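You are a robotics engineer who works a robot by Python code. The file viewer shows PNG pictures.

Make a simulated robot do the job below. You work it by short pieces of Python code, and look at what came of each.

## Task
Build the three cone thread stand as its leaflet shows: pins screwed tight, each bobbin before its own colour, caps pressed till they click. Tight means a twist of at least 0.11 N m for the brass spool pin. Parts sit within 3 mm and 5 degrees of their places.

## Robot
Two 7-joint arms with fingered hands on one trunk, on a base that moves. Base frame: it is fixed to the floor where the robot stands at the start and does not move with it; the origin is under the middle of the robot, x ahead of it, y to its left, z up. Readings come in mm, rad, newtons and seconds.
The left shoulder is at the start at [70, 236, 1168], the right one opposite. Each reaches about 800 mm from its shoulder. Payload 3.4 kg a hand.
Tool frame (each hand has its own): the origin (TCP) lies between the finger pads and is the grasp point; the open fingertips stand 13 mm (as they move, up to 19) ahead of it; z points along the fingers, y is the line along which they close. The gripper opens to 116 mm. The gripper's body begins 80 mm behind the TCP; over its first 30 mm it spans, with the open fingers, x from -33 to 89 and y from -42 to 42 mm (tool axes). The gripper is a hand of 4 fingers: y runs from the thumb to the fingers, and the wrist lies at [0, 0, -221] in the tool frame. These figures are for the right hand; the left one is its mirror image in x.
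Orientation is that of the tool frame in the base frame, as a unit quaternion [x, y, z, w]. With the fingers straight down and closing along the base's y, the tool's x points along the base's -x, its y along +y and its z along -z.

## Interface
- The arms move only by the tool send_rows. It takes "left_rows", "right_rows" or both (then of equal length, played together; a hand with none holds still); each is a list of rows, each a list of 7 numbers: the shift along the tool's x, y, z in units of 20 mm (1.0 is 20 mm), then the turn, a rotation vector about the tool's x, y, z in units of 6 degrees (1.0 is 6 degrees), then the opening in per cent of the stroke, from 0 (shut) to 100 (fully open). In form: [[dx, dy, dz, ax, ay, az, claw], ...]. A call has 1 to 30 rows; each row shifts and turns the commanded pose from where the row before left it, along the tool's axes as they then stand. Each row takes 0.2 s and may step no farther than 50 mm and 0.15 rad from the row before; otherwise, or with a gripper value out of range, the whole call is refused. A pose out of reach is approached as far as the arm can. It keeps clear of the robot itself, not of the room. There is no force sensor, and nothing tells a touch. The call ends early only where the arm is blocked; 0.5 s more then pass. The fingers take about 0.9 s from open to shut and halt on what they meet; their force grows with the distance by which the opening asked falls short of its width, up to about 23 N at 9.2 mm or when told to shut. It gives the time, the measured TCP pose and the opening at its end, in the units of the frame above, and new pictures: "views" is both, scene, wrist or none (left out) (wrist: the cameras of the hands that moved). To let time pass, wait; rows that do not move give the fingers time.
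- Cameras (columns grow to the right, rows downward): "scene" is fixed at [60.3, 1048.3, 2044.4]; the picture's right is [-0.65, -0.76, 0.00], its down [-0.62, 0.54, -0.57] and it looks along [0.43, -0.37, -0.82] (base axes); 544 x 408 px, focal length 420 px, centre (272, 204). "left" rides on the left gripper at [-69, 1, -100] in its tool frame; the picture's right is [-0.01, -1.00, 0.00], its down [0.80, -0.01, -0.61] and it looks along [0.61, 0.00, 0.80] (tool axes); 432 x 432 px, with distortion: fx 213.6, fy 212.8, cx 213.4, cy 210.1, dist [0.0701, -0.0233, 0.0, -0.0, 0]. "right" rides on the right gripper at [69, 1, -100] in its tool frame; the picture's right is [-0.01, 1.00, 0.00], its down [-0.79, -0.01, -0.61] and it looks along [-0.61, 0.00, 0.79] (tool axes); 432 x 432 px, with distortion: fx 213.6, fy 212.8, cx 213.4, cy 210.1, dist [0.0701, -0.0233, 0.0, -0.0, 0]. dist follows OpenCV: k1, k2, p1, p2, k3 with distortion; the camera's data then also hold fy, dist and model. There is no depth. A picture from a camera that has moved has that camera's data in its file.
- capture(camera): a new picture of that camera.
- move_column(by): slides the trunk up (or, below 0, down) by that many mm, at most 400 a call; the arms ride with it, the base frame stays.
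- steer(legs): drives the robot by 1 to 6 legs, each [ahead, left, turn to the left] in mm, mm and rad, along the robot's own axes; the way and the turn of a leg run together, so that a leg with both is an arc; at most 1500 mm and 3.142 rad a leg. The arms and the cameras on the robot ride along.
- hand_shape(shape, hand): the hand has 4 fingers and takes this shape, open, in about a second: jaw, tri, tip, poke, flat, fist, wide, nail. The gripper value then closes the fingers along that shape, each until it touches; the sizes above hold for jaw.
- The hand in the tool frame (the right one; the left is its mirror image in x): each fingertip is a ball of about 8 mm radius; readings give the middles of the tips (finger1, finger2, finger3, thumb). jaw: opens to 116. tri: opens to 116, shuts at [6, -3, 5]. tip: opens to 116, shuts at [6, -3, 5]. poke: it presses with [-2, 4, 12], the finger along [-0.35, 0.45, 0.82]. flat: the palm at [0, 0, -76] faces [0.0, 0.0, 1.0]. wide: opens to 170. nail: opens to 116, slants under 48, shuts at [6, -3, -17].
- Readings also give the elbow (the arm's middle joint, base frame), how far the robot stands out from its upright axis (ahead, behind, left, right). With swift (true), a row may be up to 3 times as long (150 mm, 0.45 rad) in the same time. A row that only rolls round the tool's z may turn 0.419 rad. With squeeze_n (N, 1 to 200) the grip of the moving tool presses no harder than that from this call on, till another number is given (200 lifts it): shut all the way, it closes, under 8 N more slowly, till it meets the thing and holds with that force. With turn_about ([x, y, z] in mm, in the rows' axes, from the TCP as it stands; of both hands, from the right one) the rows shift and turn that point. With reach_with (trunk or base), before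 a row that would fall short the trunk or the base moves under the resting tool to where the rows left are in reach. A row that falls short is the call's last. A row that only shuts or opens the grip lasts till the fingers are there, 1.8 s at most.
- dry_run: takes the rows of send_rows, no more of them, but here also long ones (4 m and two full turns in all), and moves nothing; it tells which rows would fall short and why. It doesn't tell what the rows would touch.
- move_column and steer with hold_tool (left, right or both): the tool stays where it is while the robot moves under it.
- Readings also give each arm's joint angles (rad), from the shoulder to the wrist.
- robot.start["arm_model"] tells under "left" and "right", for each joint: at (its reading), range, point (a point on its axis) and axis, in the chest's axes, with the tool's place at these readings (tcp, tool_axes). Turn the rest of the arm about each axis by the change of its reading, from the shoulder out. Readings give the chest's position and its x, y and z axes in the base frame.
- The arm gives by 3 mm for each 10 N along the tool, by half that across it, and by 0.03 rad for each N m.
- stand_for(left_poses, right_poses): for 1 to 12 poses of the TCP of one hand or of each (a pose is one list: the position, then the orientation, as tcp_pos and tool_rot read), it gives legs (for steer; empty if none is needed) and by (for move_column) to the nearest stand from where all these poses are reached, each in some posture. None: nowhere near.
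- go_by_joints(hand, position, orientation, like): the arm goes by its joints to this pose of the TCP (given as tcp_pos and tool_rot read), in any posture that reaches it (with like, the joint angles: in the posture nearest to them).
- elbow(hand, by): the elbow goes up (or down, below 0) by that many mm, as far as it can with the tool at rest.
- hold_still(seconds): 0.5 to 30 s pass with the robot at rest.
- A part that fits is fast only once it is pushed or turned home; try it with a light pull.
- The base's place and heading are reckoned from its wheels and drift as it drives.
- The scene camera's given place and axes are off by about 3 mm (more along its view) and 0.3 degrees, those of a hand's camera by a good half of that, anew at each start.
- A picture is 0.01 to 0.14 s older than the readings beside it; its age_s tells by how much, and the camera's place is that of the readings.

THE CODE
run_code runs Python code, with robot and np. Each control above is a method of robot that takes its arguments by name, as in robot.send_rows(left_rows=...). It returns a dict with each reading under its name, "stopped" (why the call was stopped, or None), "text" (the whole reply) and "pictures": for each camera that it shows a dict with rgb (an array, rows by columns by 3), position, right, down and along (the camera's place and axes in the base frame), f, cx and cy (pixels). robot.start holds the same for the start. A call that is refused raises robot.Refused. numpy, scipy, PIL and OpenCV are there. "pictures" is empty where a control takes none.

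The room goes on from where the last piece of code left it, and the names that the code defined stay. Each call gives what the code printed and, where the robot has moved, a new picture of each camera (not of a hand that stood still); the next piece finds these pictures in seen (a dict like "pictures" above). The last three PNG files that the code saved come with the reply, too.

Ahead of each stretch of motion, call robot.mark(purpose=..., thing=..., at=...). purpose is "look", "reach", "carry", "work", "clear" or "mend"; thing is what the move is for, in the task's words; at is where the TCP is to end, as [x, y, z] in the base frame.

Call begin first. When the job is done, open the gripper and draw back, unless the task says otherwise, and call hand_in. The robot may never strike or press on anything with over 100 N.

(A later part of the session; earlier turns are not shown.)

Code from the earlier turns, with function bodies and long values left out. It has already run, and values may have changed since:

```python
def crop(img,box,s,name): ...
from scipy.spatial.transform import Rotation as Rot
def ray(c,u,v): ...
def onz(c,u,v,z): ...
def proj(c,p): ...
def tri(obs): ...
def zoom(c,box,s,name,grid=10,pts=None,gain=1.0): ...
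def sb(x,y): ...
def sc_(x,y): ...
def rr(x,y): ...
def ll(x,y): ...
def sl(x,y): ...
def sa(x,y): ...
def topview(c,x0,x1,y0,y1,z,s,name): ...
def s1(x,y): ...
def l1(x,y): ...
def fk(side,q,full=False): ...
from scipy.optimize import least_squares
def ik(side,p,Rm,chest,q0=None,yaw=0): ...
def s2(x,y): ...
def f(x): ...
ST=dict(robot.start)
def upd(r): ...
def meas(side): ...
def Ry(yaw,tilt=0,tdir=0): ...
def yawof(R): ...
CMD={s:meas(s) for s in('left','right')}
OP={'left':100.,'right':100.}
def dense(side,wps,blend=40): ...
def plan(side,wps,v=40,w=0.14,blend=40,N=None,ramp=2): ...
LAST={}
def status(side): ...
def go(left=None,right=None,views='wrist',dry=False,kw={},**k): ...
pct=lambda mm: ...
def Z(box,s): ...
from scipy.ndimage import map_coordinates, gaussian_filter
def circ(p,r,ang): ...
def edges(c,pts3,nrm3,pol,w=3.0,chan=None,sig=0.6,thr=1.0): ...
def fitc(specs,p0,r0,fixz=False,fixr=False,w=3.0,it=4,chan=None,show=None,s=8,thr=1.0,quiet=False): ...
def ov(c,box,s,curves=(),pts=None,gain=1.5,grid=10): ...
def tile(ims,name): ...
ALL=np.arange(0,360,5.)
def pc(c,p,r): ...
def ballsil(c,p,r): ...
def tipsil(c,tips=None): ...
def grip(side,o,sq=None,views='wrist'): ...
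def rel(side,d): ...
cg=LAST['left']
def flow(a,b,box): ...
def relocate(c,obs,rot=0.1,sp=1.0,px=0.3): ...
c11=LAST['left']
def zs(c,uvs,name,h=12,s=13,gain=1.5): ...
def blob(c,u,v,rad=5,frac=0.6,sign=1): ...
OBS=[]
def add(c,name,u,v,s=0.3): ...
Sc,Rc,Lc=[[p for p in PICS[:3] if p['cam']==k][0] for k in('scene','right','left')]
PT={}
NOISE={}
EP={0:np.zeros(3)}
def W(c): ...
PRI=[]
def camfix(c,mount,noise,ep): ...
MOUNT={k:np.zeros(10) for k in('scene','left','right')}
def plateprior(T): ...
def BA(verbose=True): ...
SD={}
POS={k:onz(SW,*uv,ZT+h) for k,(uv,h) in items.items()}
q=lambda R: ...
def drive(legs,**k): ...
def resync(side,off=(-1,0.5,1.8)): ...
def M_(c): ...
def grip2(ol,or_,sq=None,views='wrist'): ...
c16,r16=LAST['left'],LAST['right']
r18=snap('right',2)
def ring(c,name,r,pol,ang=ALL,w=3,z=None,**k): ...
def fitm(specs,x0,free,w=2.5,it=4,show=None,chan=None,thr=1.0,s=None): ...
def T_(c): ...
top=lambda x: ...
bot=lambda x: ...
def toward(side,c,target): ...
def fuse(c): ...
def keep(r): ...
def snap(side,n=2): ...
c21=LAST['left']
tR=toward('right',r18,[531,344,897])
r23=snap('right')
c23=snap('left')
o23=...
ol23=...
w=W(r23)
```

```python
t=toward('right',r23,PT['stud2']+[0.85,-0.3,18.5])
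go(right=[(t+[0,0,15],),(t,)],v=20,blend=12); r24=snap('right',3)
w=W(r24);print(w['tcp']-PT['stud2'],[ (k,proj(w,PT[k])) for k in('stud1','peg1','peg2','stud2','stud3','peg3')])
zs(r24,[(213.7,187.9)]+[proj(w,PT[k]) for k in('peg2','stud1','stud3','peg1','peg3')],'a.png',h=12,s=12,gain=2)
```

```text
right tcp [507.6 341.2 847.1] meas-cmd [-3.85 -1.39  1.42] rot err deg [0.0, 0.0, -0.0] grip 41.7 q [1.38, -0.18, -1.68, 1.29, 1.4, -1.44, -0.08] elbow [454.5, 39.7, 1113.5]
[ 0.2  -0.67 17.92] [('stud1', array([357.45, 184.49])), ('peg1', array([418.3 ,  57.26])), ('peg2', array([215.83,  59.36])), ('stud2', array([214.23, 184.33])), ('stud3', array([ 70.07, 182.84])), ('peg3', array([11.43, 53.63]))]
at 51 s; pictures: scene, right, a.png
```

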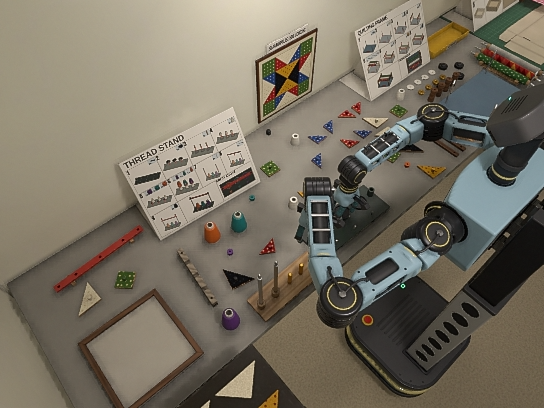

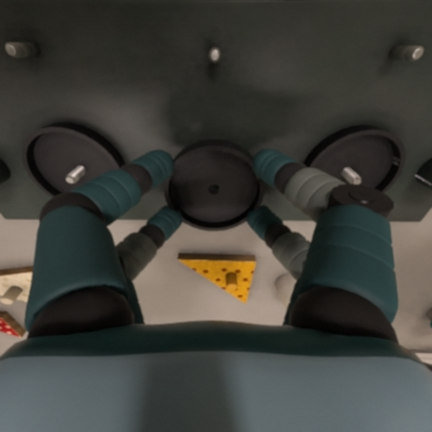

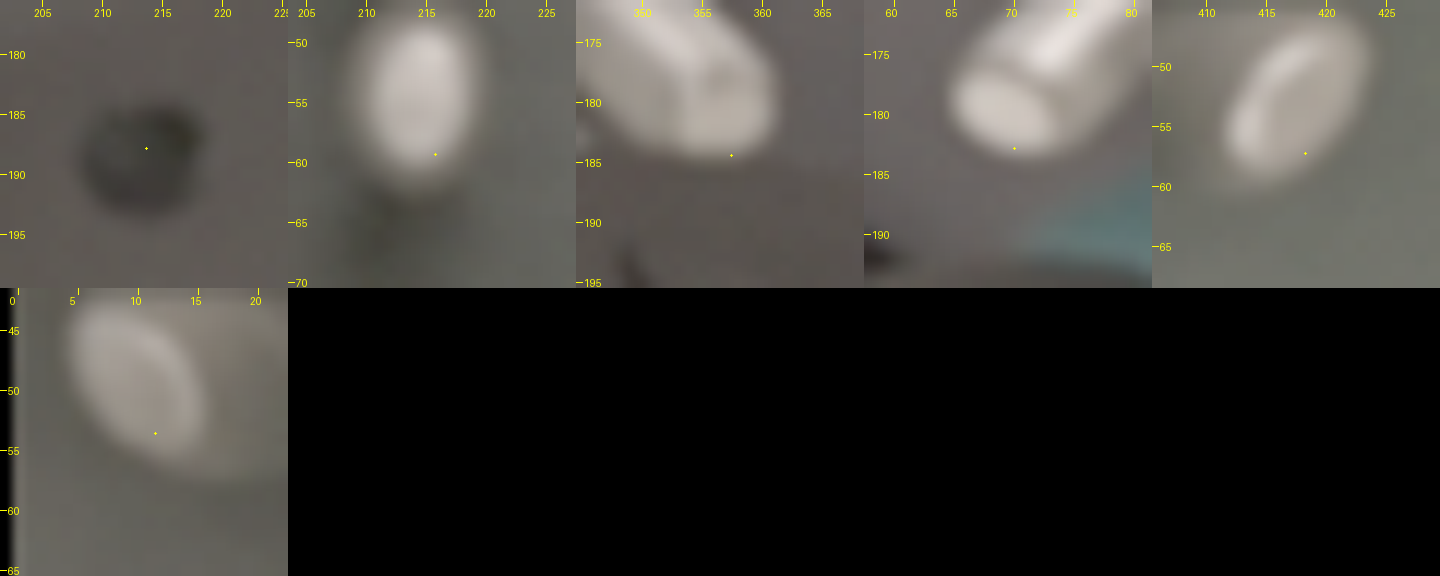

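```python
add(r24,'peg2',*blob(r24,214.7,54.5,9),.25);add(r24,'stud1',356.9,181.3,.4);add(r24,'stud3',69.2,180.5,.3);add(r24,'peg1',417.6,53.1,.4);add(r24,'peg3',10.2,49.4,.5)
BA()
w=W(r24);print(NOISE[r24['id']],NOISE[r23['id']]);print('tcp-stud',w['tcp']-PT['stud2'],proj(w,PT['stud2']))
for h in(-11.6,-12.6,-13.6):print(onz(w,213.4,188.5,w['tcp'][2]+h)-PT['stud2'])
print(flow(r23,r24,(185,212,240,226)))
```

```text
chi2 91.36262182788002 dof 148
scene [-0.2   1.64 -1.73 -0.33  0.08 -0.02  0.    0.    0.    0.  ]
left [ 0.25  1.69 -0.21  0.02 -0.07  0.13  0.63 -0.89  0.28 -0.04]
right [-0.1  -0.28  2.58 -0.06  0.    0.04  0.39 -0.4  -0.02 -0.11]
epochs {0: array([0., 0., 0.]), 1: array([0., 0., 0.]), 2: array([-0.53,  2.17,  0.18])}
res 9 left sockR [0.23 1.41]
[ 0.79  0.26  0.56  0.03  0.   -0.02] [-0.46  0.33 -0.02 -0.    0.02  0.04]
tcp-stud [ 0.8  -0.36 18.98] [213.53 181.64]
[ 0.47 -0.1   7.38]
[ 1.09 -0.1   6.38]
[ 1.7  -0.1   5.38]
(array([0.22, 0.13]), 0.99)
at 51 s; pictures: none, as the robot has not moved
```

```python
go(right=[(rel('right',[-1.4,0.1,-1]),),(rel('right',[-1.4,0.1,-6]),)],v=5,blend=1); r25=snap('right')
zs(r25,[(213.6,188.3)],'a.png',h=14,s=16,gain=2)
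```

```text
right tcp [506.6 340.7 841.4] meas-cmd [-3.45 -1.99  1.72] rot err deg [0.0, -0.11, -0.0] grip 41.7 q [1.36, -0.18, -1.69, 1.28, 1.4, -1.43, -0.08] elbow [451.8, 41.1, 1110.0]
at 53 s; pictures: scene, right, a.png
```

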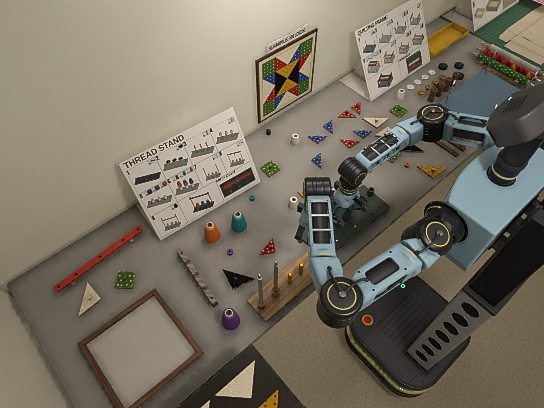

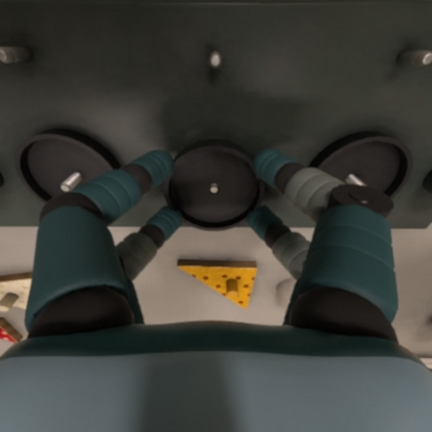

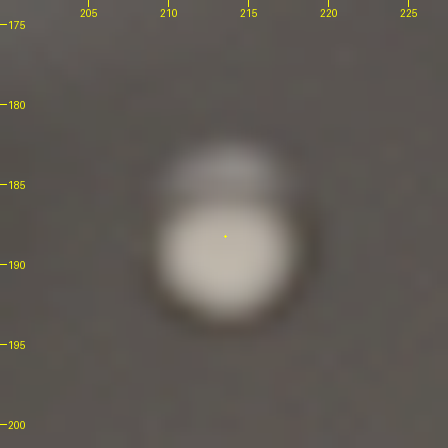

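```python
go(right=[(rel('right',[0,0,-16]),)],v=6); r26=LAST['right']
robot.mark(purpose='clear',thing='felt disc (middle one)',at=[560,-100,940])
grip('right',pct(52)); r27=LAST['right']
go(right=[(rel('right',[0,0,85]),None,pct(56)),([580,-120,940],)],v=45,views='both')
tile([ov(c,(160,130,262,235),5,gain=2) for c in(r26,r27)],'a.png')
r=upd(robot.hand_shape(shape='tri',hand='left'));OP['left']=100;print(r['text']);c28=snap('left')
```

```text
right tcp [507.6 340.9 828.6] meas-cmd [-2.45 -1.79  4.92] rot err deg [0.0, 0.0, -0.0] grip 41.7 q [1.34, -0.19, -1.71, 1.26, 1.38, -1.41, -0.09] elbow [450.9, 45.2, 1103.4]
right tcp [507.7 341.  828.2] meas-cmd [-2.35 -1.69  4.52] rot err deg [0.0, -0.11, -0.0] grip 51.9 q [1.34, -0.19, -1.71, 1.26, 1.38, -1.41, -0.09] elbow [450.9, 45.2, 1103.4]
right tcp [ 576.4 -123.3  941.4] meas-cmd [-3.6 -3.3  1.4] rot err deg [0.11, -0.11, 0.11] grip 56.3 q [1.55, 1.23, -1.54, 1.88, 1.56, -1.58, -0.93] elbow [315.5, -280.2, 1160.8]
t: 61.1
left_tcp_pos: [474.9, 533.3, 951.7]
left_tool_rot: [0.985, 0.174, -0.001, 0.001]
left_grip_width: 115.5
left_shape: tri
left_fingertips: [[-18.1, 65.6, 4.7], [19.2, 64.6, 5.7], [18.9, -65.1, 5.7], [-19.3, -65.5, 5.0]]
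left_joint angles: [1.885, 1.574, -1.843, 2.281, -1.541, 1.602, 2.627]
left_elbow: [222.3, 707.4, 1165.7]
right_tcp_pos: [576.5, -123.1, 941.2]
right_tool_rot: [-0.001, 1.0, 0.001, 0.001]
right_grip_width: 56.3
right_shape: jaw
right_fingertips: [[18.8, 36.0, 5.1], [-18.7, 35.8, 4.1], [-17.9, -36.6, 4.1], [19.3, -35.9, 4.7]]
right_joint angles: [1.545, 1.227, -1.543, 1.876, 1.564, -1.574, -0.925]
right_elbow: [315.5, -280.2, 1160.8]
trunk travel left (down, up): [-670.0, 270.0]
robot x, y, heading: [125.3, 201.3, -0.0]
stands out: [500.0, 263.0, 575.0, 549.0]
chest position: [127.7, 201.3, 1163.4]
chest axes: [[1.0, -0.0001, -0.002], [0.0001, 1.0, -0.0001], [0.002, 0.0001, 1.0]]
at 61 s; pictures: scene, right, left, a.png
```

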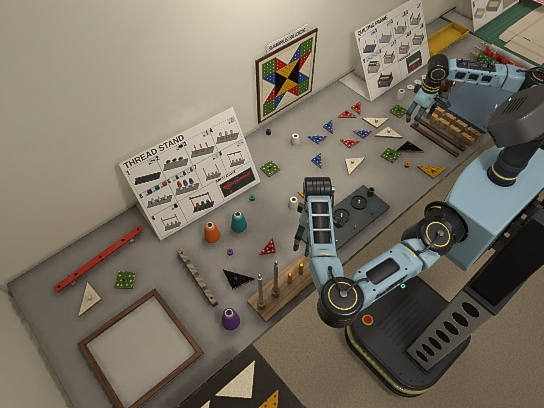

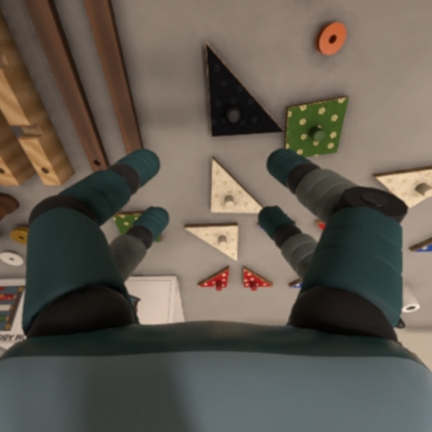

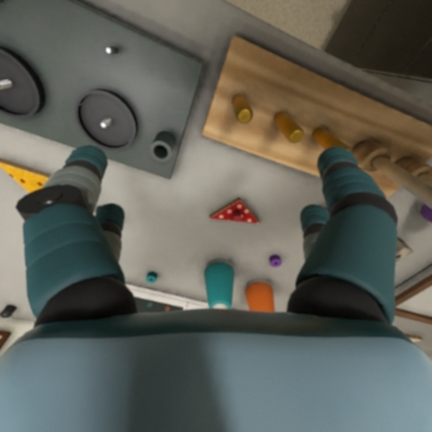

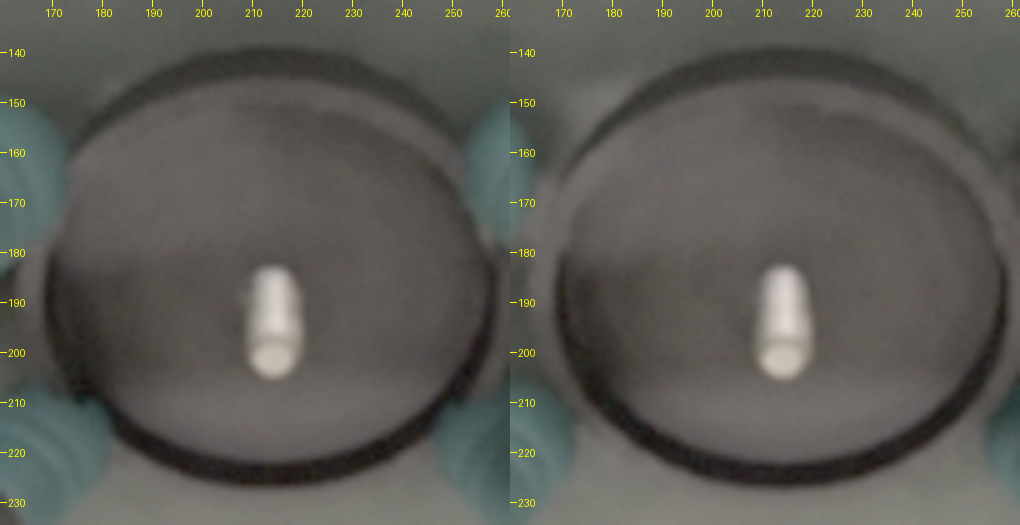

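```python
robot.mark(purpose='reach',thing='brass spool pin (first)',at=[446,552,865])
def cmdfor(side,c,pw,Rn,off):
    "commanded TCP so that the tool point off lands on the world point pw with tool axes Rn"
    return toward(side,c,np.array(pw,float)-Rn@np.array(off,float))
SH=np.array([-6,-3,5.])
R1=Ry(30)
t=cmdfor('left',c28,PT['pin1']+[0,0,28],R1,SH);print(t)
go(left=[(t,R1,pct(30))],v=20,N=6); c29=snap('left');print(ST['left_fingertips'])
zoom(c29,(60,60,380,300),4,'a.png',10,gain=1.3)
```

```text
[450.45 550.42 900.64]
left tcp [449.6 550.3 904.4] meas-cmd [-0.85 -0.12  3.76] rot err deg [0.05, 0.25, 0.13] grip 33.1 q [1.78, 1.69, -1.91, 2.34, -1.68, 1.49, 2.75] elbow [190.9, 708.7, 1154.3]
[[-19.0, 25.9, 4.9], [19.7, 24.5, 4.6], [19.3, -25.7, 5.2], [-19.1, -23.6, 4.4]]
at 63 s; pictures: scene, left, a.png
```

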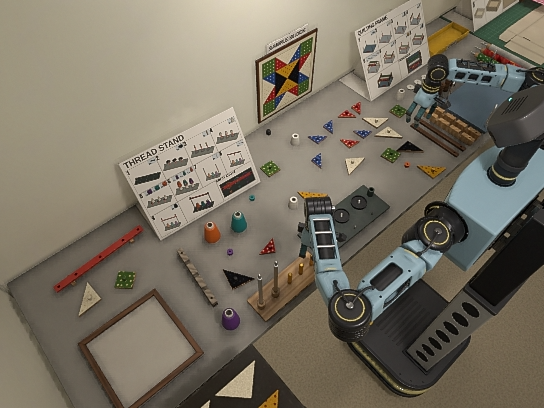

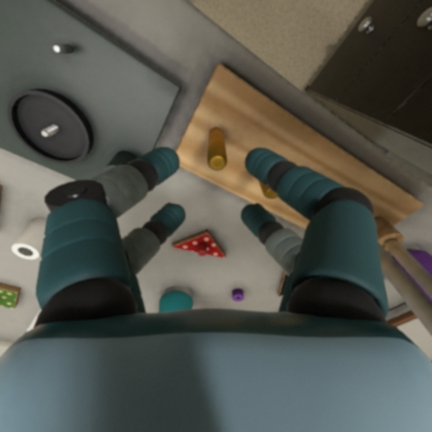

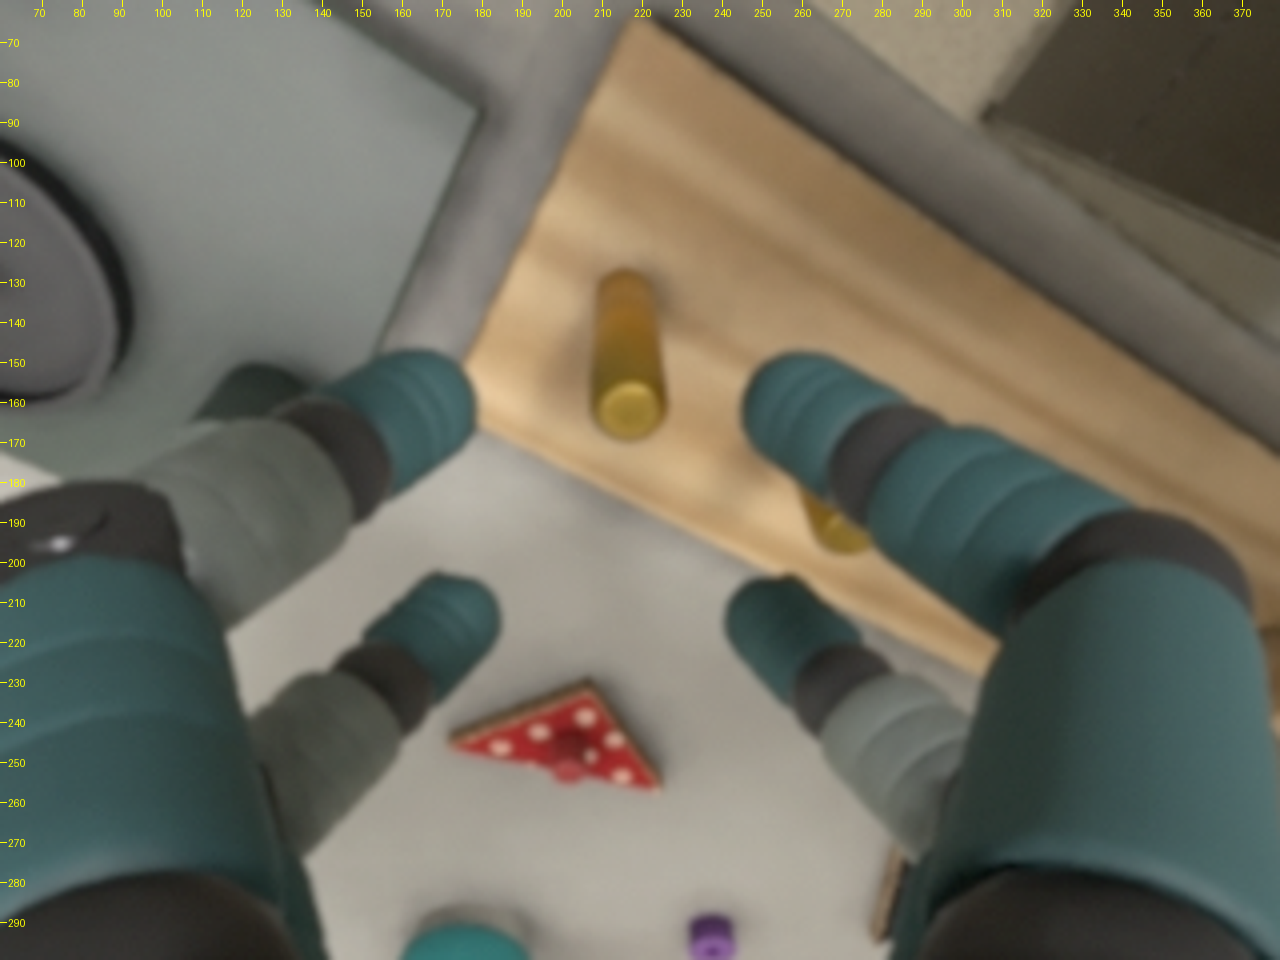

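```python
add(c29,'peg1',*blob(c29,56,48,7,.7),.25);add(c29,'stud1',*blob(c29,45,134,6,.8),.4);add(c29,'pin1',216.6,162.2,.3);add(c29,'cNL',179.5,87,.7)
add(c28,'sockL',*blob(c28,160.5,151.5,8,.5,-1),.3);add(c28,'peg1',*blob(c28,107,50,5,.7),.2);add(c28,'stud1',*blob(c28,102,125,5,.75),.2)
BA()
for k in('stud1','pin1','pin2','pin3'): print(k,PT[k],SD[k])
w=W(c29);p=PT['pin1']
for z in(806,810,814,818): print(z,onz(w,215.6,126.8,z)-p)
ov(w,(195,118,240,178),12,[pc(w,p,5.3),pc(w,p-[0,0,1],6.2),pc(w,[p[0],p[1],812],6.2)]).save('a.png')
zs(c29,[o[2:4] for o in OBS if o[0]==c29['id']],'b.png')
```

```text
chi2 100.1437950057722 dof 162
scene [-0.32  1.57 -1.87 -0.33  0.08  0.01  0.    0.    0.    0.  ]
left [ 0.48  1.55 -0.36  0.01 -0.14  0.13  0.37 -0.92  0.08 -0.08]
right [ 0.12 -0.34  2.31 -0.07 -0.01  0.05  0.36 -0.39 -0.   -0.09]
epochs {0: array([0., 0., 0.]), 1: array([0., 0., 0.]), 2: array([-0.41,  2.06,  0.15])}
res 9 left sockR [0.34 1.31]
stud1 [507.93 431.67 828.4 ] [0.53 0.51 1.67]
pin1 [442.37 551.2  869.92] [0.69 0.72 1.97]
pin2 [441.76 598.89 869.92] [0.75 0.89 1.97]
pin3 [441.18 646.89 869.92] [0.86 1.09 1.97]
806 [ -4.11  -2.27 -63.92]
810 [ -5.06  -2.9  -59.92]
814 [ -6.01  -3.54 -55.92]
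818 [ -6.96  -4.17 -51.92]
at 63 s; pictures: a.png, b.png
```

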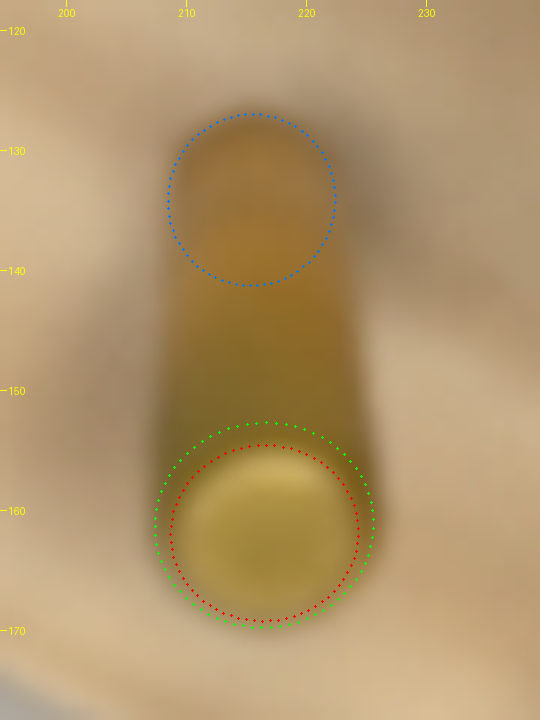

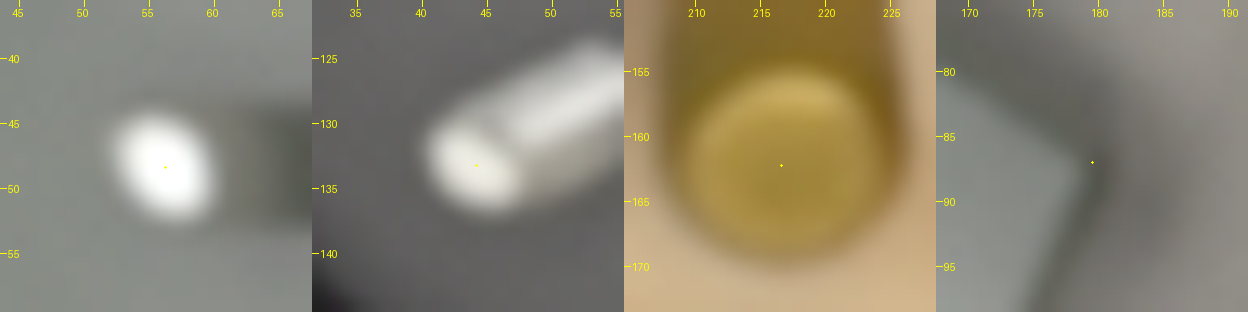

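```python
NP=np.array([-18.5,0.5,0])
R1=Ry(-35)
t=cmdfor('left',c29,PT['pin1']+[0,0,-3],R1,NP);print(t)
go(left=[(t+[0,0,28],R1,pct(27)),(t,R1,pct(27))],v=12,blend=6); c30=snap('left');print(ST['left_fingertips'])
w=W(c30);p=PT['pin1'];print(w['R'].T@(p-w['tcp']))
ov(w,(160,95,270,205),8,[pc(w,p,5.5),pc(w,[p[0],p[1],812],6.5)]).save('a.png')
```

```text
[459.34 539.64 863.34]
left tcp [458.2 539.5 867.5] meas-cmd [-1.14 -0.14  4.16] rot err deg [0.03, 0.47, 0.34] grip 27.0 q [1.62, 1.6, -1.89, 2.29, -1.75, 1.37, 1.68] elbow [216.3, 707.9, 1155.9]
[[-18.9, 21.7, 5.1], [18.5, 22.0, 4.5], [19.9, -21.6, 5.2], [-19.3, -21.2, 4.8]]
[-18.28   0.21  -2.88]
at 66 s; pictures: scene, left, a.png
```

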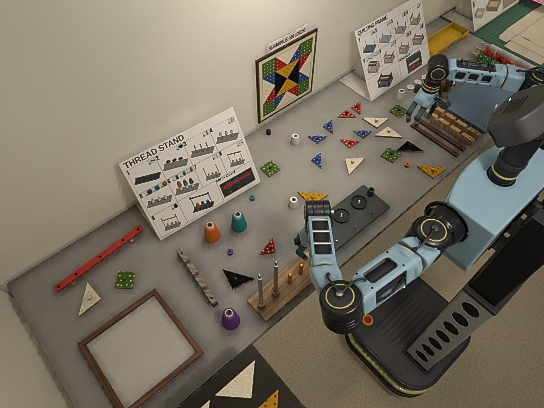

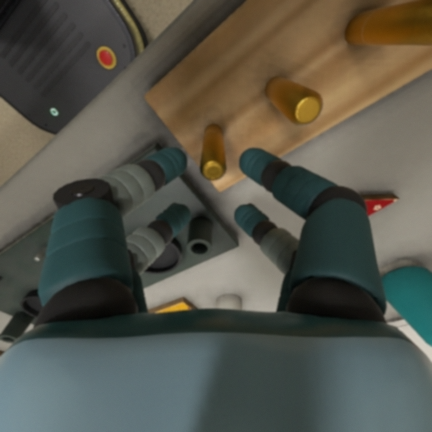

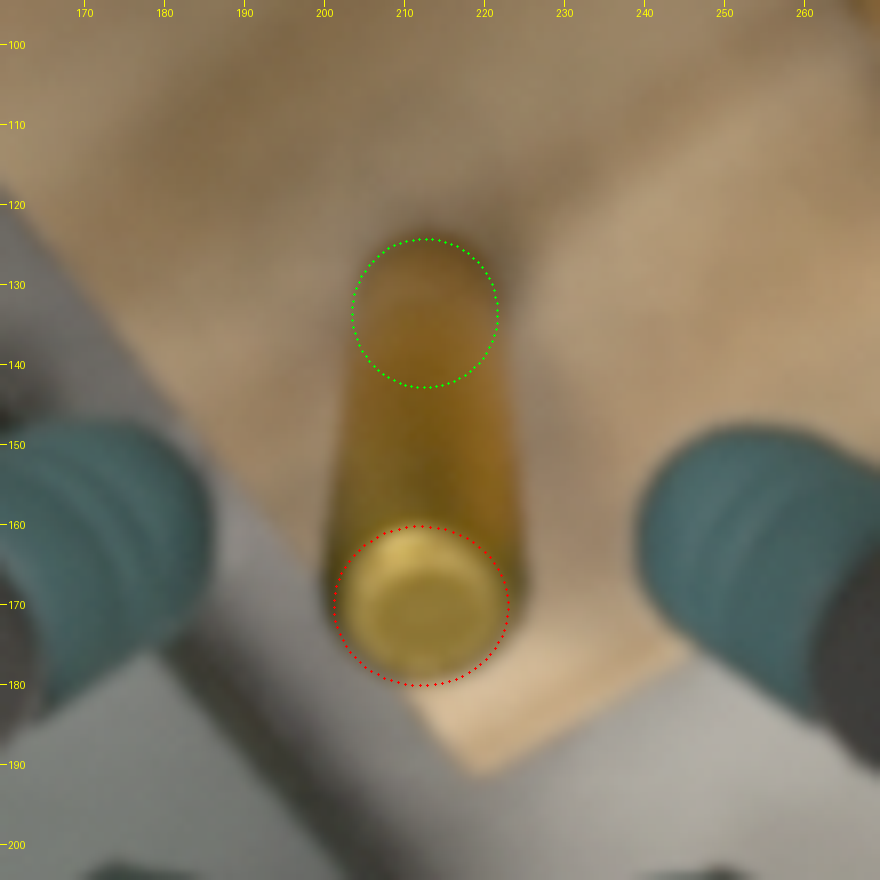

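```python
grip('left',0,sq=7); c31=LAST['left'];print(ST['left_fingertips'])
robot.mark(purpose='carry',thing='brass spool pin (first)',at=[520,256,890])
go(left=[(rel('left',[0,0,45]),)],v=15,kw=dict(squeeze_n=200)); c32=snap('left');print(ST['left_fingertips'])
tile([ov(c,(165,105,260,200),7) for c in(c31,c32)],'a.png')
```

```text
left tcp [458.1 539.4 867.7] meas-cmd [-1.24 -0.24  4.36] rot err deg [0.03, 0.47, 0.34] grip 5.0 q [1.62, 1.6, -1.89, 2.29, -1.75, 1.37, 1.68] elbow [216.3, 707.9, 1155.9]
[[-18.9, 13.0, 5.6], [19.3, 6.8, 4.6], [19.6, -7.3, 5.2], [-18.8, -15.5, 5.1]]
left tcp [458.9 539.2 910.8] meas-cmd [-0.44 -0.44  2.46] rot err deg [0.03, 0.47, 0.34] grip 7.3 q [1.68, 1.63, -1.79, 2.32, -1.65, 1.5, 1.66] elbow [210.0, 713.0, 1158.0]
[[-19.4, 10.6, 5.4], [19.1, 5.0, 3.0], [18.1, -5.0, 3.4], [-18.5, -11.1, 3.2]]
at 69 s; pictures: scene, left, a.png
```

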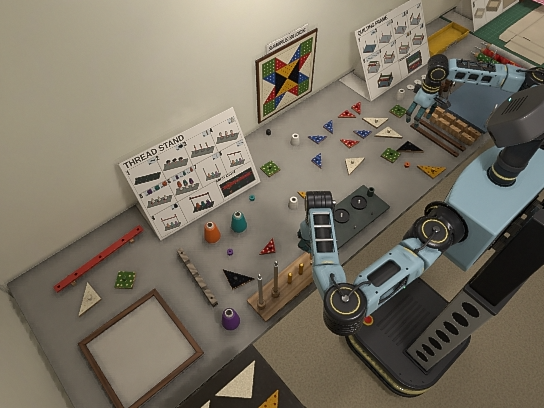

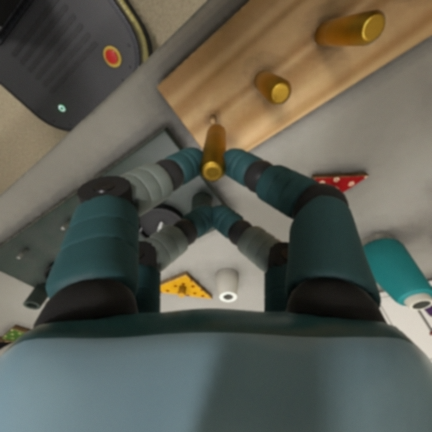

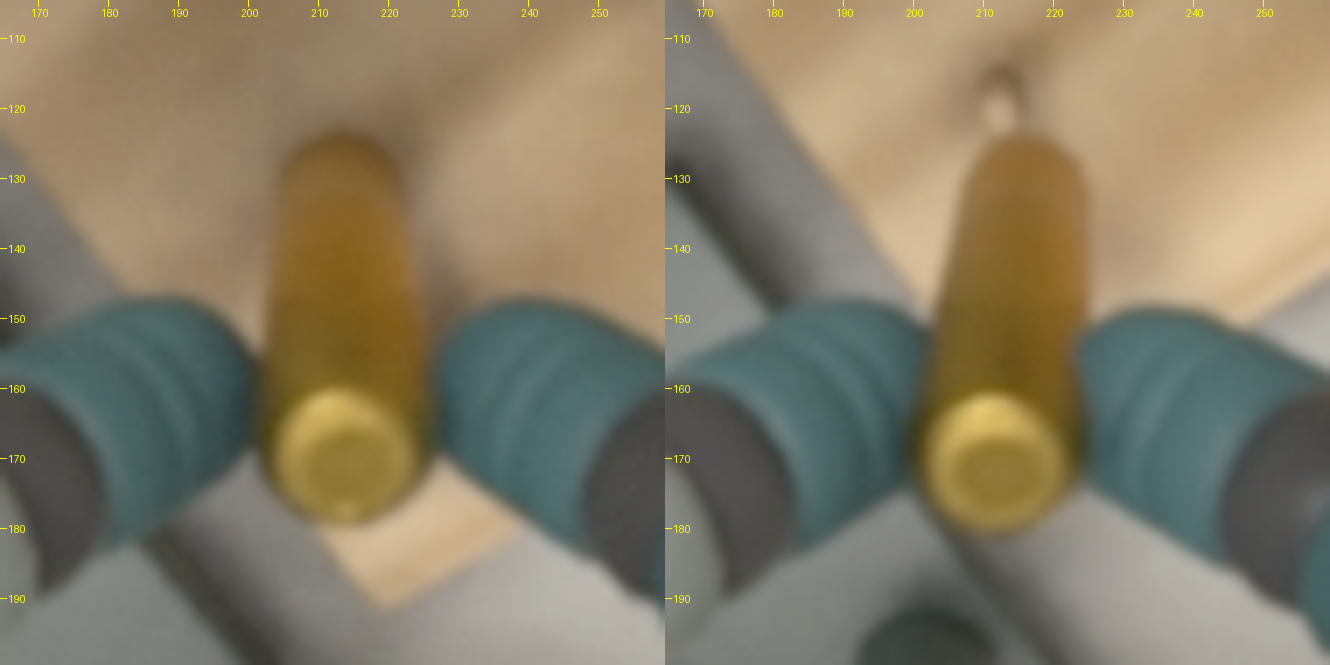

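```python
def TC(c):
    "camera in the tool frame"
    d=M_(c);e=dict(d);e['position']=d['R'].T@(d['position']-d['tcp'])
    for k in('right','down','along'): e[k]=d['R'].T@d[k]
    return e
def frame(ax):
    ax=ax/np.linalg.norm(ax);a=np.array([1.,0,0]);a=a-ax*(a@ax);a/=np.linalg.norm(a);return a,np.cross(ax,a),ax
def cylsil(c,A,B,r,ts,r2=None):
    "silhouette points (two sides) of a cylinder from A to B"
    ax=(B-A)/np.linalg.norm(B-A);out=[]
    for sg in(1,-1):
        pts=[]
        for t in ts:
            rr_=r if r2 is None else r+(r2-r)*t
            p=A+(B-A)*t;d=c['position']-p;d=d-ax*(d@ax);L=np.linalg.norm(d);d/=L;n=np.cross(ax,d)*sg
            pts.append(p+rr_*(d*rr_/L+n*np.sqrt(1-(rr_/L)**2)))
        out.append(np.atleast_2d(proj(c,pts)))
    return out
def circ3(p,ax,r,ang):
    a,b,_=frame(ax);t=np.radians(np.asarray(ang,float));return p+r*(np.outer(np.cos(t),a)+np.outer(np.sin(t),b))
def snapedge(c,uv,n,w,pol=2,sig=.6):
    im=c['rgb'].astype(float);ts=np.arange(-w,w+.01,.1);Q=uv[:,None]+n[:,None]*ts[None,:,None]
    if callable(pol): g=np.gradient(map_coordinates(gaussian_filter(pol(im),sig),[Q[...,1],Q[...,0]],order=3,mode='nearest'),.1,axis=1)
    else: g=np.sqrt(sum(np.gradient(map_coordinates(gaussian_filter(im[...,k],sig),[Q[...,1],Q[...,0]],order=3,mode='nearest'),.1,axis=1)**2 for k in range(3)))
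    k=g.argmax(1);return uv+n*ts[k][:,None],(k>0)&(k<len(ts)-1)
def fitcurves(c,curves,x0,free,w=2.5,it=4,pol=2,prior=None):
    "curves(x)-> list of pixel polylines; snaps them to colour edges"
    x=np.array(x0,float)
    for i in range(it):
        obs=[];cs=curves(x);mid=np.vstack(cs).mean(0)
        for uv in cs:
            t=np.gradient(uv,axis=0);n=np.stack([t[:,1],-t[:,0]],1);n/=np.linalg.norm(n,axis=1)[:,None]
            if ((uv-mid)*n).sum()<0: n=-n
            e,ok=snapedge(c,uv,n,w if i<2 else 1.3,pol);obs.append((e,n,ok))
        def f(y):
            xx=x.copy();xx[free]=y
            r=np.concatenate([((uv-e)*n).sum(1)[ok] for uv,(e,n,ok) in zip(curves(xx),obs)])
            return r if prior is None else np.r_[r,prior(xx)]
        R_=least_squares(f,x[free],loss='soft_l1',f_scale=.25);x[free]=R_.x
    return x,float(np.sqrt(np.mean(R_.fun**2))),np.vstack([e[ok] for e,n,ok in obs])
blue=lambda im:im[...,2]/(im.sum(2)+30)*300
def pinfit(c,ztop,x0=None,show=None,L=58.,r=6.5,freer=False):
    t=TC(c)
    def cur(x):
        A=np.array([x[0],x[1],ztop]);B=np.array([x[2],x[3],ztop+L]);ax=B-A
        return cylsil(t,A,B,x[4],np.linspace(.55,.97,12))+[proj(t,circ3(B,ax,x[4],np.arange(110,251,10))),proj(t,circ3(A+ax/L*2.2,ax,x[4],np.arange(-50,51,8)))]
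    x,rms,e=fitcurves(c,cur,[-18.3,0,-18.3,-1,r] if x0 is None else x0,[0,1,2,3]+([4] if freer else []),w=3.5,pol=blue)
    A=np.array([x[0],x[1],ztop]);B=np.array([x[2],x[3],ztop+L]);print('top',A,'bottom',B,'r',round(x[4],2),'rms',round(rms,2))
    if show is not None: show.append(ov(c,(190,112,236,188),9,cur(x),e))
    return A,B
sh=[]
w=W(c30);print('known',w['R'].T@(PT['pin1']-w['tcp']),w['R'].T@(PT['pin1']-[0,0,58]-w['tcp']))
pinfit(c30,-2.9,show=sh,freer=True);pinfit(c31,-2.9,show=sh);A,B=pinfit(c32,-4,show=sh);tile(sh,'a.png')
```

```text
known [-18.28   0.21  -2.88] [-17.86  -0.04  55.11]
top [-18.37   0.32  -2.9 ] bottom [-18.52  -0.4   55.1 ] r 6.38 rms 0.17
top [-18.59  -0.39  -2.9 ] bottom [-18.42  -0.5   55.1 ] r 6.5 rms 0.27
top [-18.19   1.06  -4.  ] bottom [-18.14  -2.56  54.  ] r 6.5 rms 0.36
at 69 s; pictures: a.png
```

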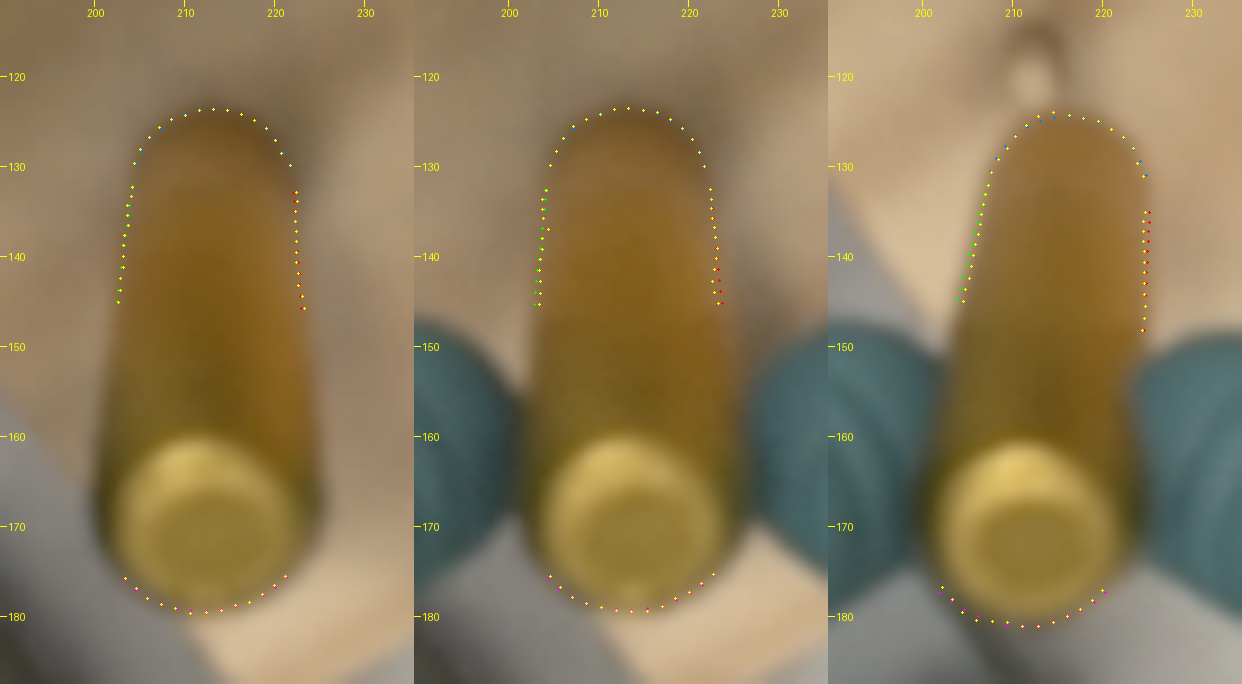

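```python
def upright(yaw,A,B):
    ax=(B-A)/np.linalg.norm(B-A);k=np.cross(ax,[0,0,1.]);s=np.linalg.norm(k)
    return Ry(yaw)@Rot.from_rotvec(k/max(s,1e-9)*np.arcsin(s)).as_matrix()
pA,pB=A,B
R2=upright(-12,pA,pB);print(R2@(pB-pA))
t=cmdfor('left',c32,PT['stud3']+[5,-1,22],R2,pB);print(t)
mid=(t+CMD['left'][0])/2+[10,0,14]
go(left=[(mid,upright(-24,pA,pB)),(t,R2)],v=40,blend=150); c33=snap('left')
print([l for l in ST['text'].split('\n') if 'allow' in l])
w=W(c33);ks=('stud3','peg3','peg2','stud2','sockR');print([(k,proj(w,PT[k])) for k in ks])
zs(c33,[proj(w,PT[k]) for k in ks],'a.png',h=12,s=12)
```

```text
[ -0.    -0.   -58.11]
[530.12 250.89 901.61]
left tcp [529.6 249.  905.6] meas-cmd [-0.52 -1.89  3.99] rot err deg [0.15, 0.36, 0.04] grip 7.3 q [1.64, 0.53, -1.74, 1.92, -1.54, 1.37, 2.74] elbow [444.5, 550.0, 1175.3]
["left joints allow a turn about the tool's z of: [5.585, -0.175]"]
[('stud3', array([219.58, 117.04])), ('peg3', array([202.27,   4.13])), ('peg2', array([363.16, -40.57])), ('stud2', array([343.62,  92.1 ])), ('sockR', array([142.67, 135.1 ]))]
at 71 s; pictures: scene, left, a.png
```

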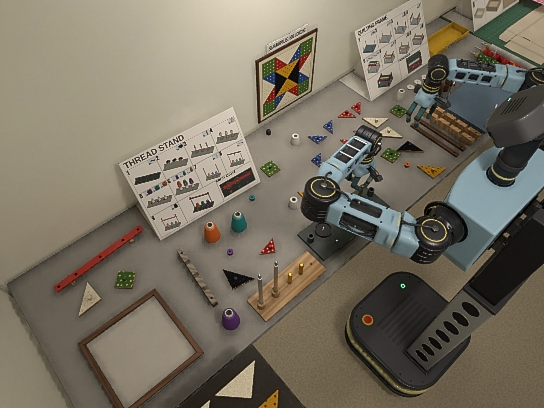

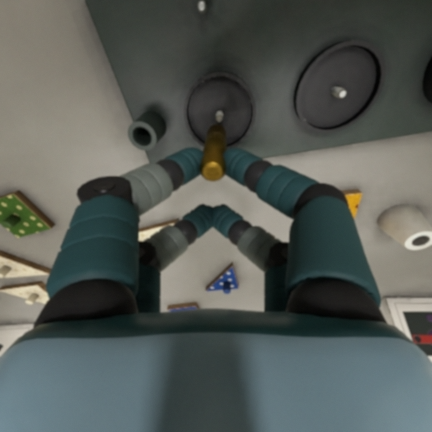

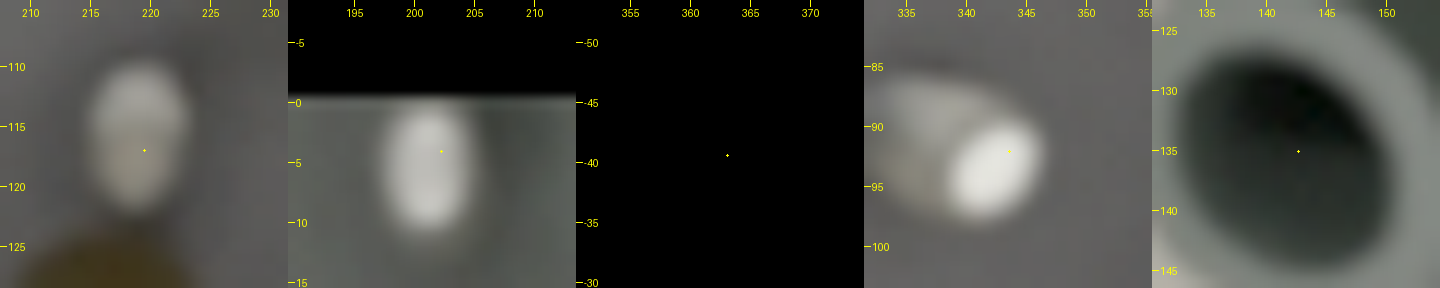

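```python
def loc(c,obs,sp=.8,sr=.1,store=True):
    "pose of one picture from model points; obs {name:(u,v,sigma)}"
    ep=EP[c['epoch']];mo=MOUNT[c['cam']]
    def f(n):
        d=camfix(c,mo,n,ep);return np.r_[np.concatenate([(proj(d,PT[k])-v[:2])/v[2] for k,v in obs.items()]),n[:3]/sp,n[3:]/sr]
    r=least_squares(f,np.zeros(6));NOISE[c['id']]=r.x
    if store:
        OBS[:]=[o for o in OBS if o[0]!=c['id']]
        for k,v in obs.items(): add(c,k,*v)
    d=W(c);print('loc',r.x,'res',{k:np.round(proj(d,PT[k])-v[:2],1).tolist() for k,v in obs.items()});return d
w=loc(c33,{'stud3':(218.7,118.4,.4),'stud2':(*blob(c33,342.5,93,7,.75),.2),'peg3':(201.1,5.2,.4),'sockR':(141.4,135.7,.4)})
sh=[];pA2,pB2=pinfit(c33,-4,x0=[-18.2,1,-18.1,-2.5,6.5],show=sh);tile(sh,'a.png')
print('foot-stud',w['tcp']+w['R']@pB2-PT['stud3'],'axis',w['R']@(pB2-pA2))
```

```text
loc [-0.43  0.92 -0.42  0.02  0.01  0.09] res {'stud3': [-0.2, -0.4], 'stud2': [0.0, -0.1], 'peg3': [-0.0, 0.3], 'sockR': [0.2, 0.2]}
top [-18.99   0.4   -4.  ] bottom [-17.89  -2.54  54.  ] r 6.5 rms 0.42
foot-stud [ 5.12 -1.76 22.66] axis [  0.5   -0.67 -58.08]
at 71 s; pictures: a.png
```

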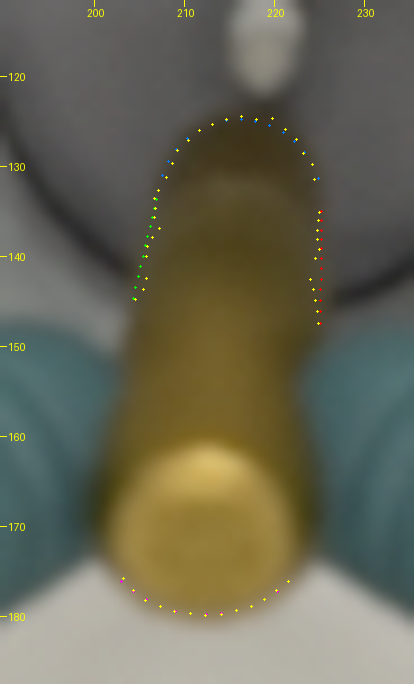

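```python
pB=np.array([-17.9,-2.45,54]);pA=np.array([-18.3,0.9,-4])
t=cmdfor('left',c33,PT['stud3']+[0,0,2],w['R'],pB)
go(left=[(t+[0,0,8],),(t,)],v=10,blend=6); c34=snap('left')
w=W(c34);ks=('peg3','stud2','sockR');print([(k,proj(w,PT[k])) for k in ks])
zs(c34,[proj(w,PT[k]) for k in ks]+[(216,128)],'a.png',h=14,s=12)
```

```text
left tcp [525.8 251.4 883.3] meas-cmd [ 0.77 -1.34  2.36] rot err deg [0.01, 0.14, 0.05] grip 7.3 q [1.6, 0.55, -1.78, 1.94, -1.59, 1.33, 2.75] elbow [444.3, 554.0, 1160.1]
[('peg3', array([193.55,  10.84])), ('stud2', array([351.3 , 106.85])), ('sockR', array([130.49, 152.13]))]
at 74 s; pictures: scene, left, a.png
```

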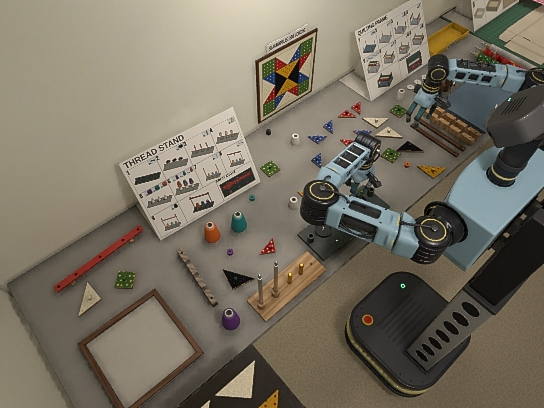

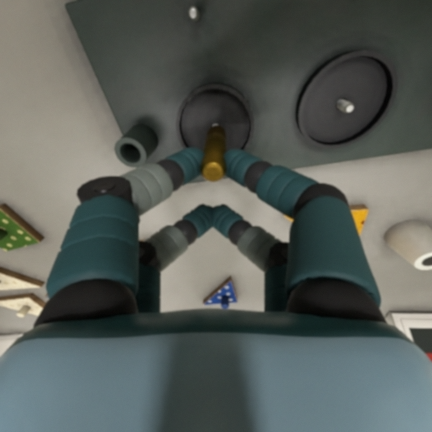

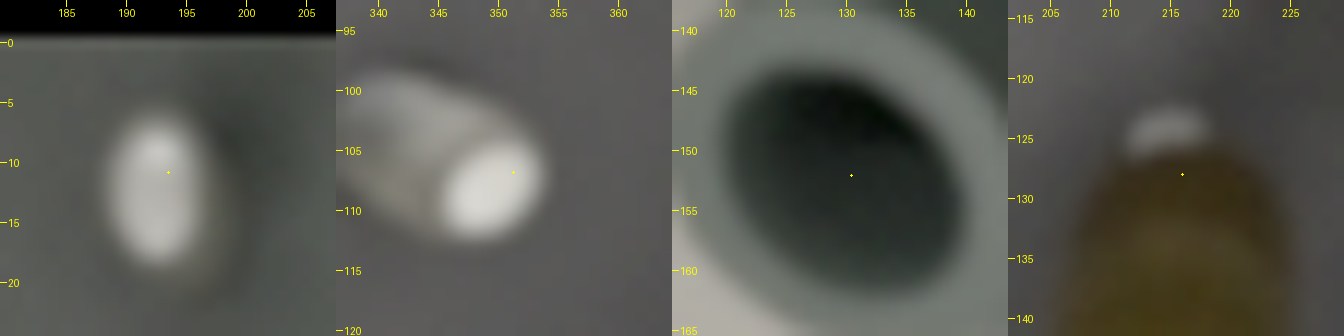

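```python
w=loc(c34,{'stud2':(*blob(c34,349.5,108.3,7,.75),.2),'peg3':(*blob(c34,192.5,12.5,10),.3),'sockR':(129.7,152.7,.4)})
print('foot-stud',w['tcp']+w['R']@pB-PT['stud3'],'axis',w['R']@(pB-pA))
t_=TC(c34)
ov(w,(198,115,234,150),20,[proj(t_,circ3(pB,pB-pA,6.5,ALL)),pc(w,PT['stud3']-[0,0,15],3),pc(w,PT['stud3'],2.5)],gain=2.2).save('a.png')
```

```text
loc [-0.5   0.9   0.26  0.02  0.01  0.09] res {'stud2': [0.1, -0.1], 'peg3': [-0.1, 0.1], 'sockR': [0.0, 0.0]}
foot-stud [0.75 1.63 1.03] axis [  0.15  -0.29 -58.1 ]
at 74 s; pictures: a.png
```

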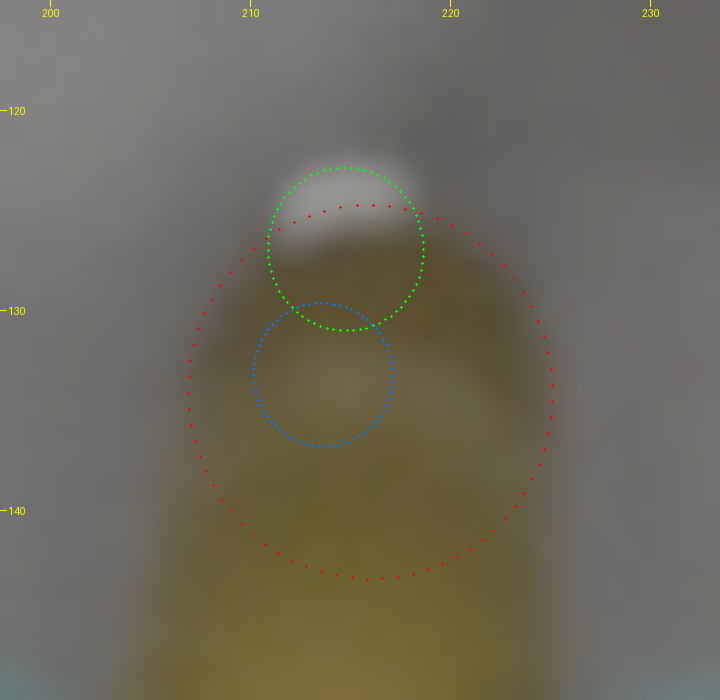

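```python
def where(c,obs_names,name,P,guess=None):
    pass
go(left=[(rel('left',[-0.8,-1.4,0]),),(rel('left',[-0.8,-1.4,-6.5]),)],v=4,blend=.7); c35=snap('left')
w=W(c35);ks=('peg3','stud2','sockR')
def auto(c,ks,sig=None):
    w=W(c);o={}
    for k in ks:
        u,v=proj(w,PT[k]);s=213/np.linalg.norm(PT[k]-w['position'])
        if k.startswith('sock'):
            x=fitc([(w,ALL,1)],PT[k],6.8,fixz=True,w=3.5,quiet=True);o[k]=(*proj(w,x[:3]),.35)
        else: o[k]=(*blob(c,u,v,int(5+2.5*s),.72 if k.startswith('stud') else .6),.25)
    return o
o=auto(c35,ks);w=loc(c35,o)
print('foot-stud',w['tcp']+w['R']@pB-PT['stud3'],ST['left_fingertips'])
zs(c35,[v[:2] for v in o.values()],'a.png',h=14,s=12)
tile([ov(c,(190,112,240,188),9,gain=2) for c in(c34,c35)],'b.png')
```

```text
left tcp [523.2 251.9 877. ] meas-cmd [-1.03  0.56  2.56] rot err deg [0.01, 0.14, 0.05] grip 7.3 q [1.59, 0.54, -1.78, 1.94, -1.6, 1.32, 2.75] elbow [444.6, 551.0, 1158.0]
loc [ 0.08  0.08 -0.14  0.01 -0.01  0.07] res {'peg3': [-0.1, 0.2], 'stud2': [0.1, -0.1], 'sockR': [-0.1, -0.2]}
foot-stud [-0.36  0.55 -5.17] [[-19.4, 10.6, 5.4], [19.1, 5.0, 3.0], [18.1, -5.0, 3.4], [-17.9, -11.8, 4.6]]
at 75 s; pictures: scene, left, a.png, b.png
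```

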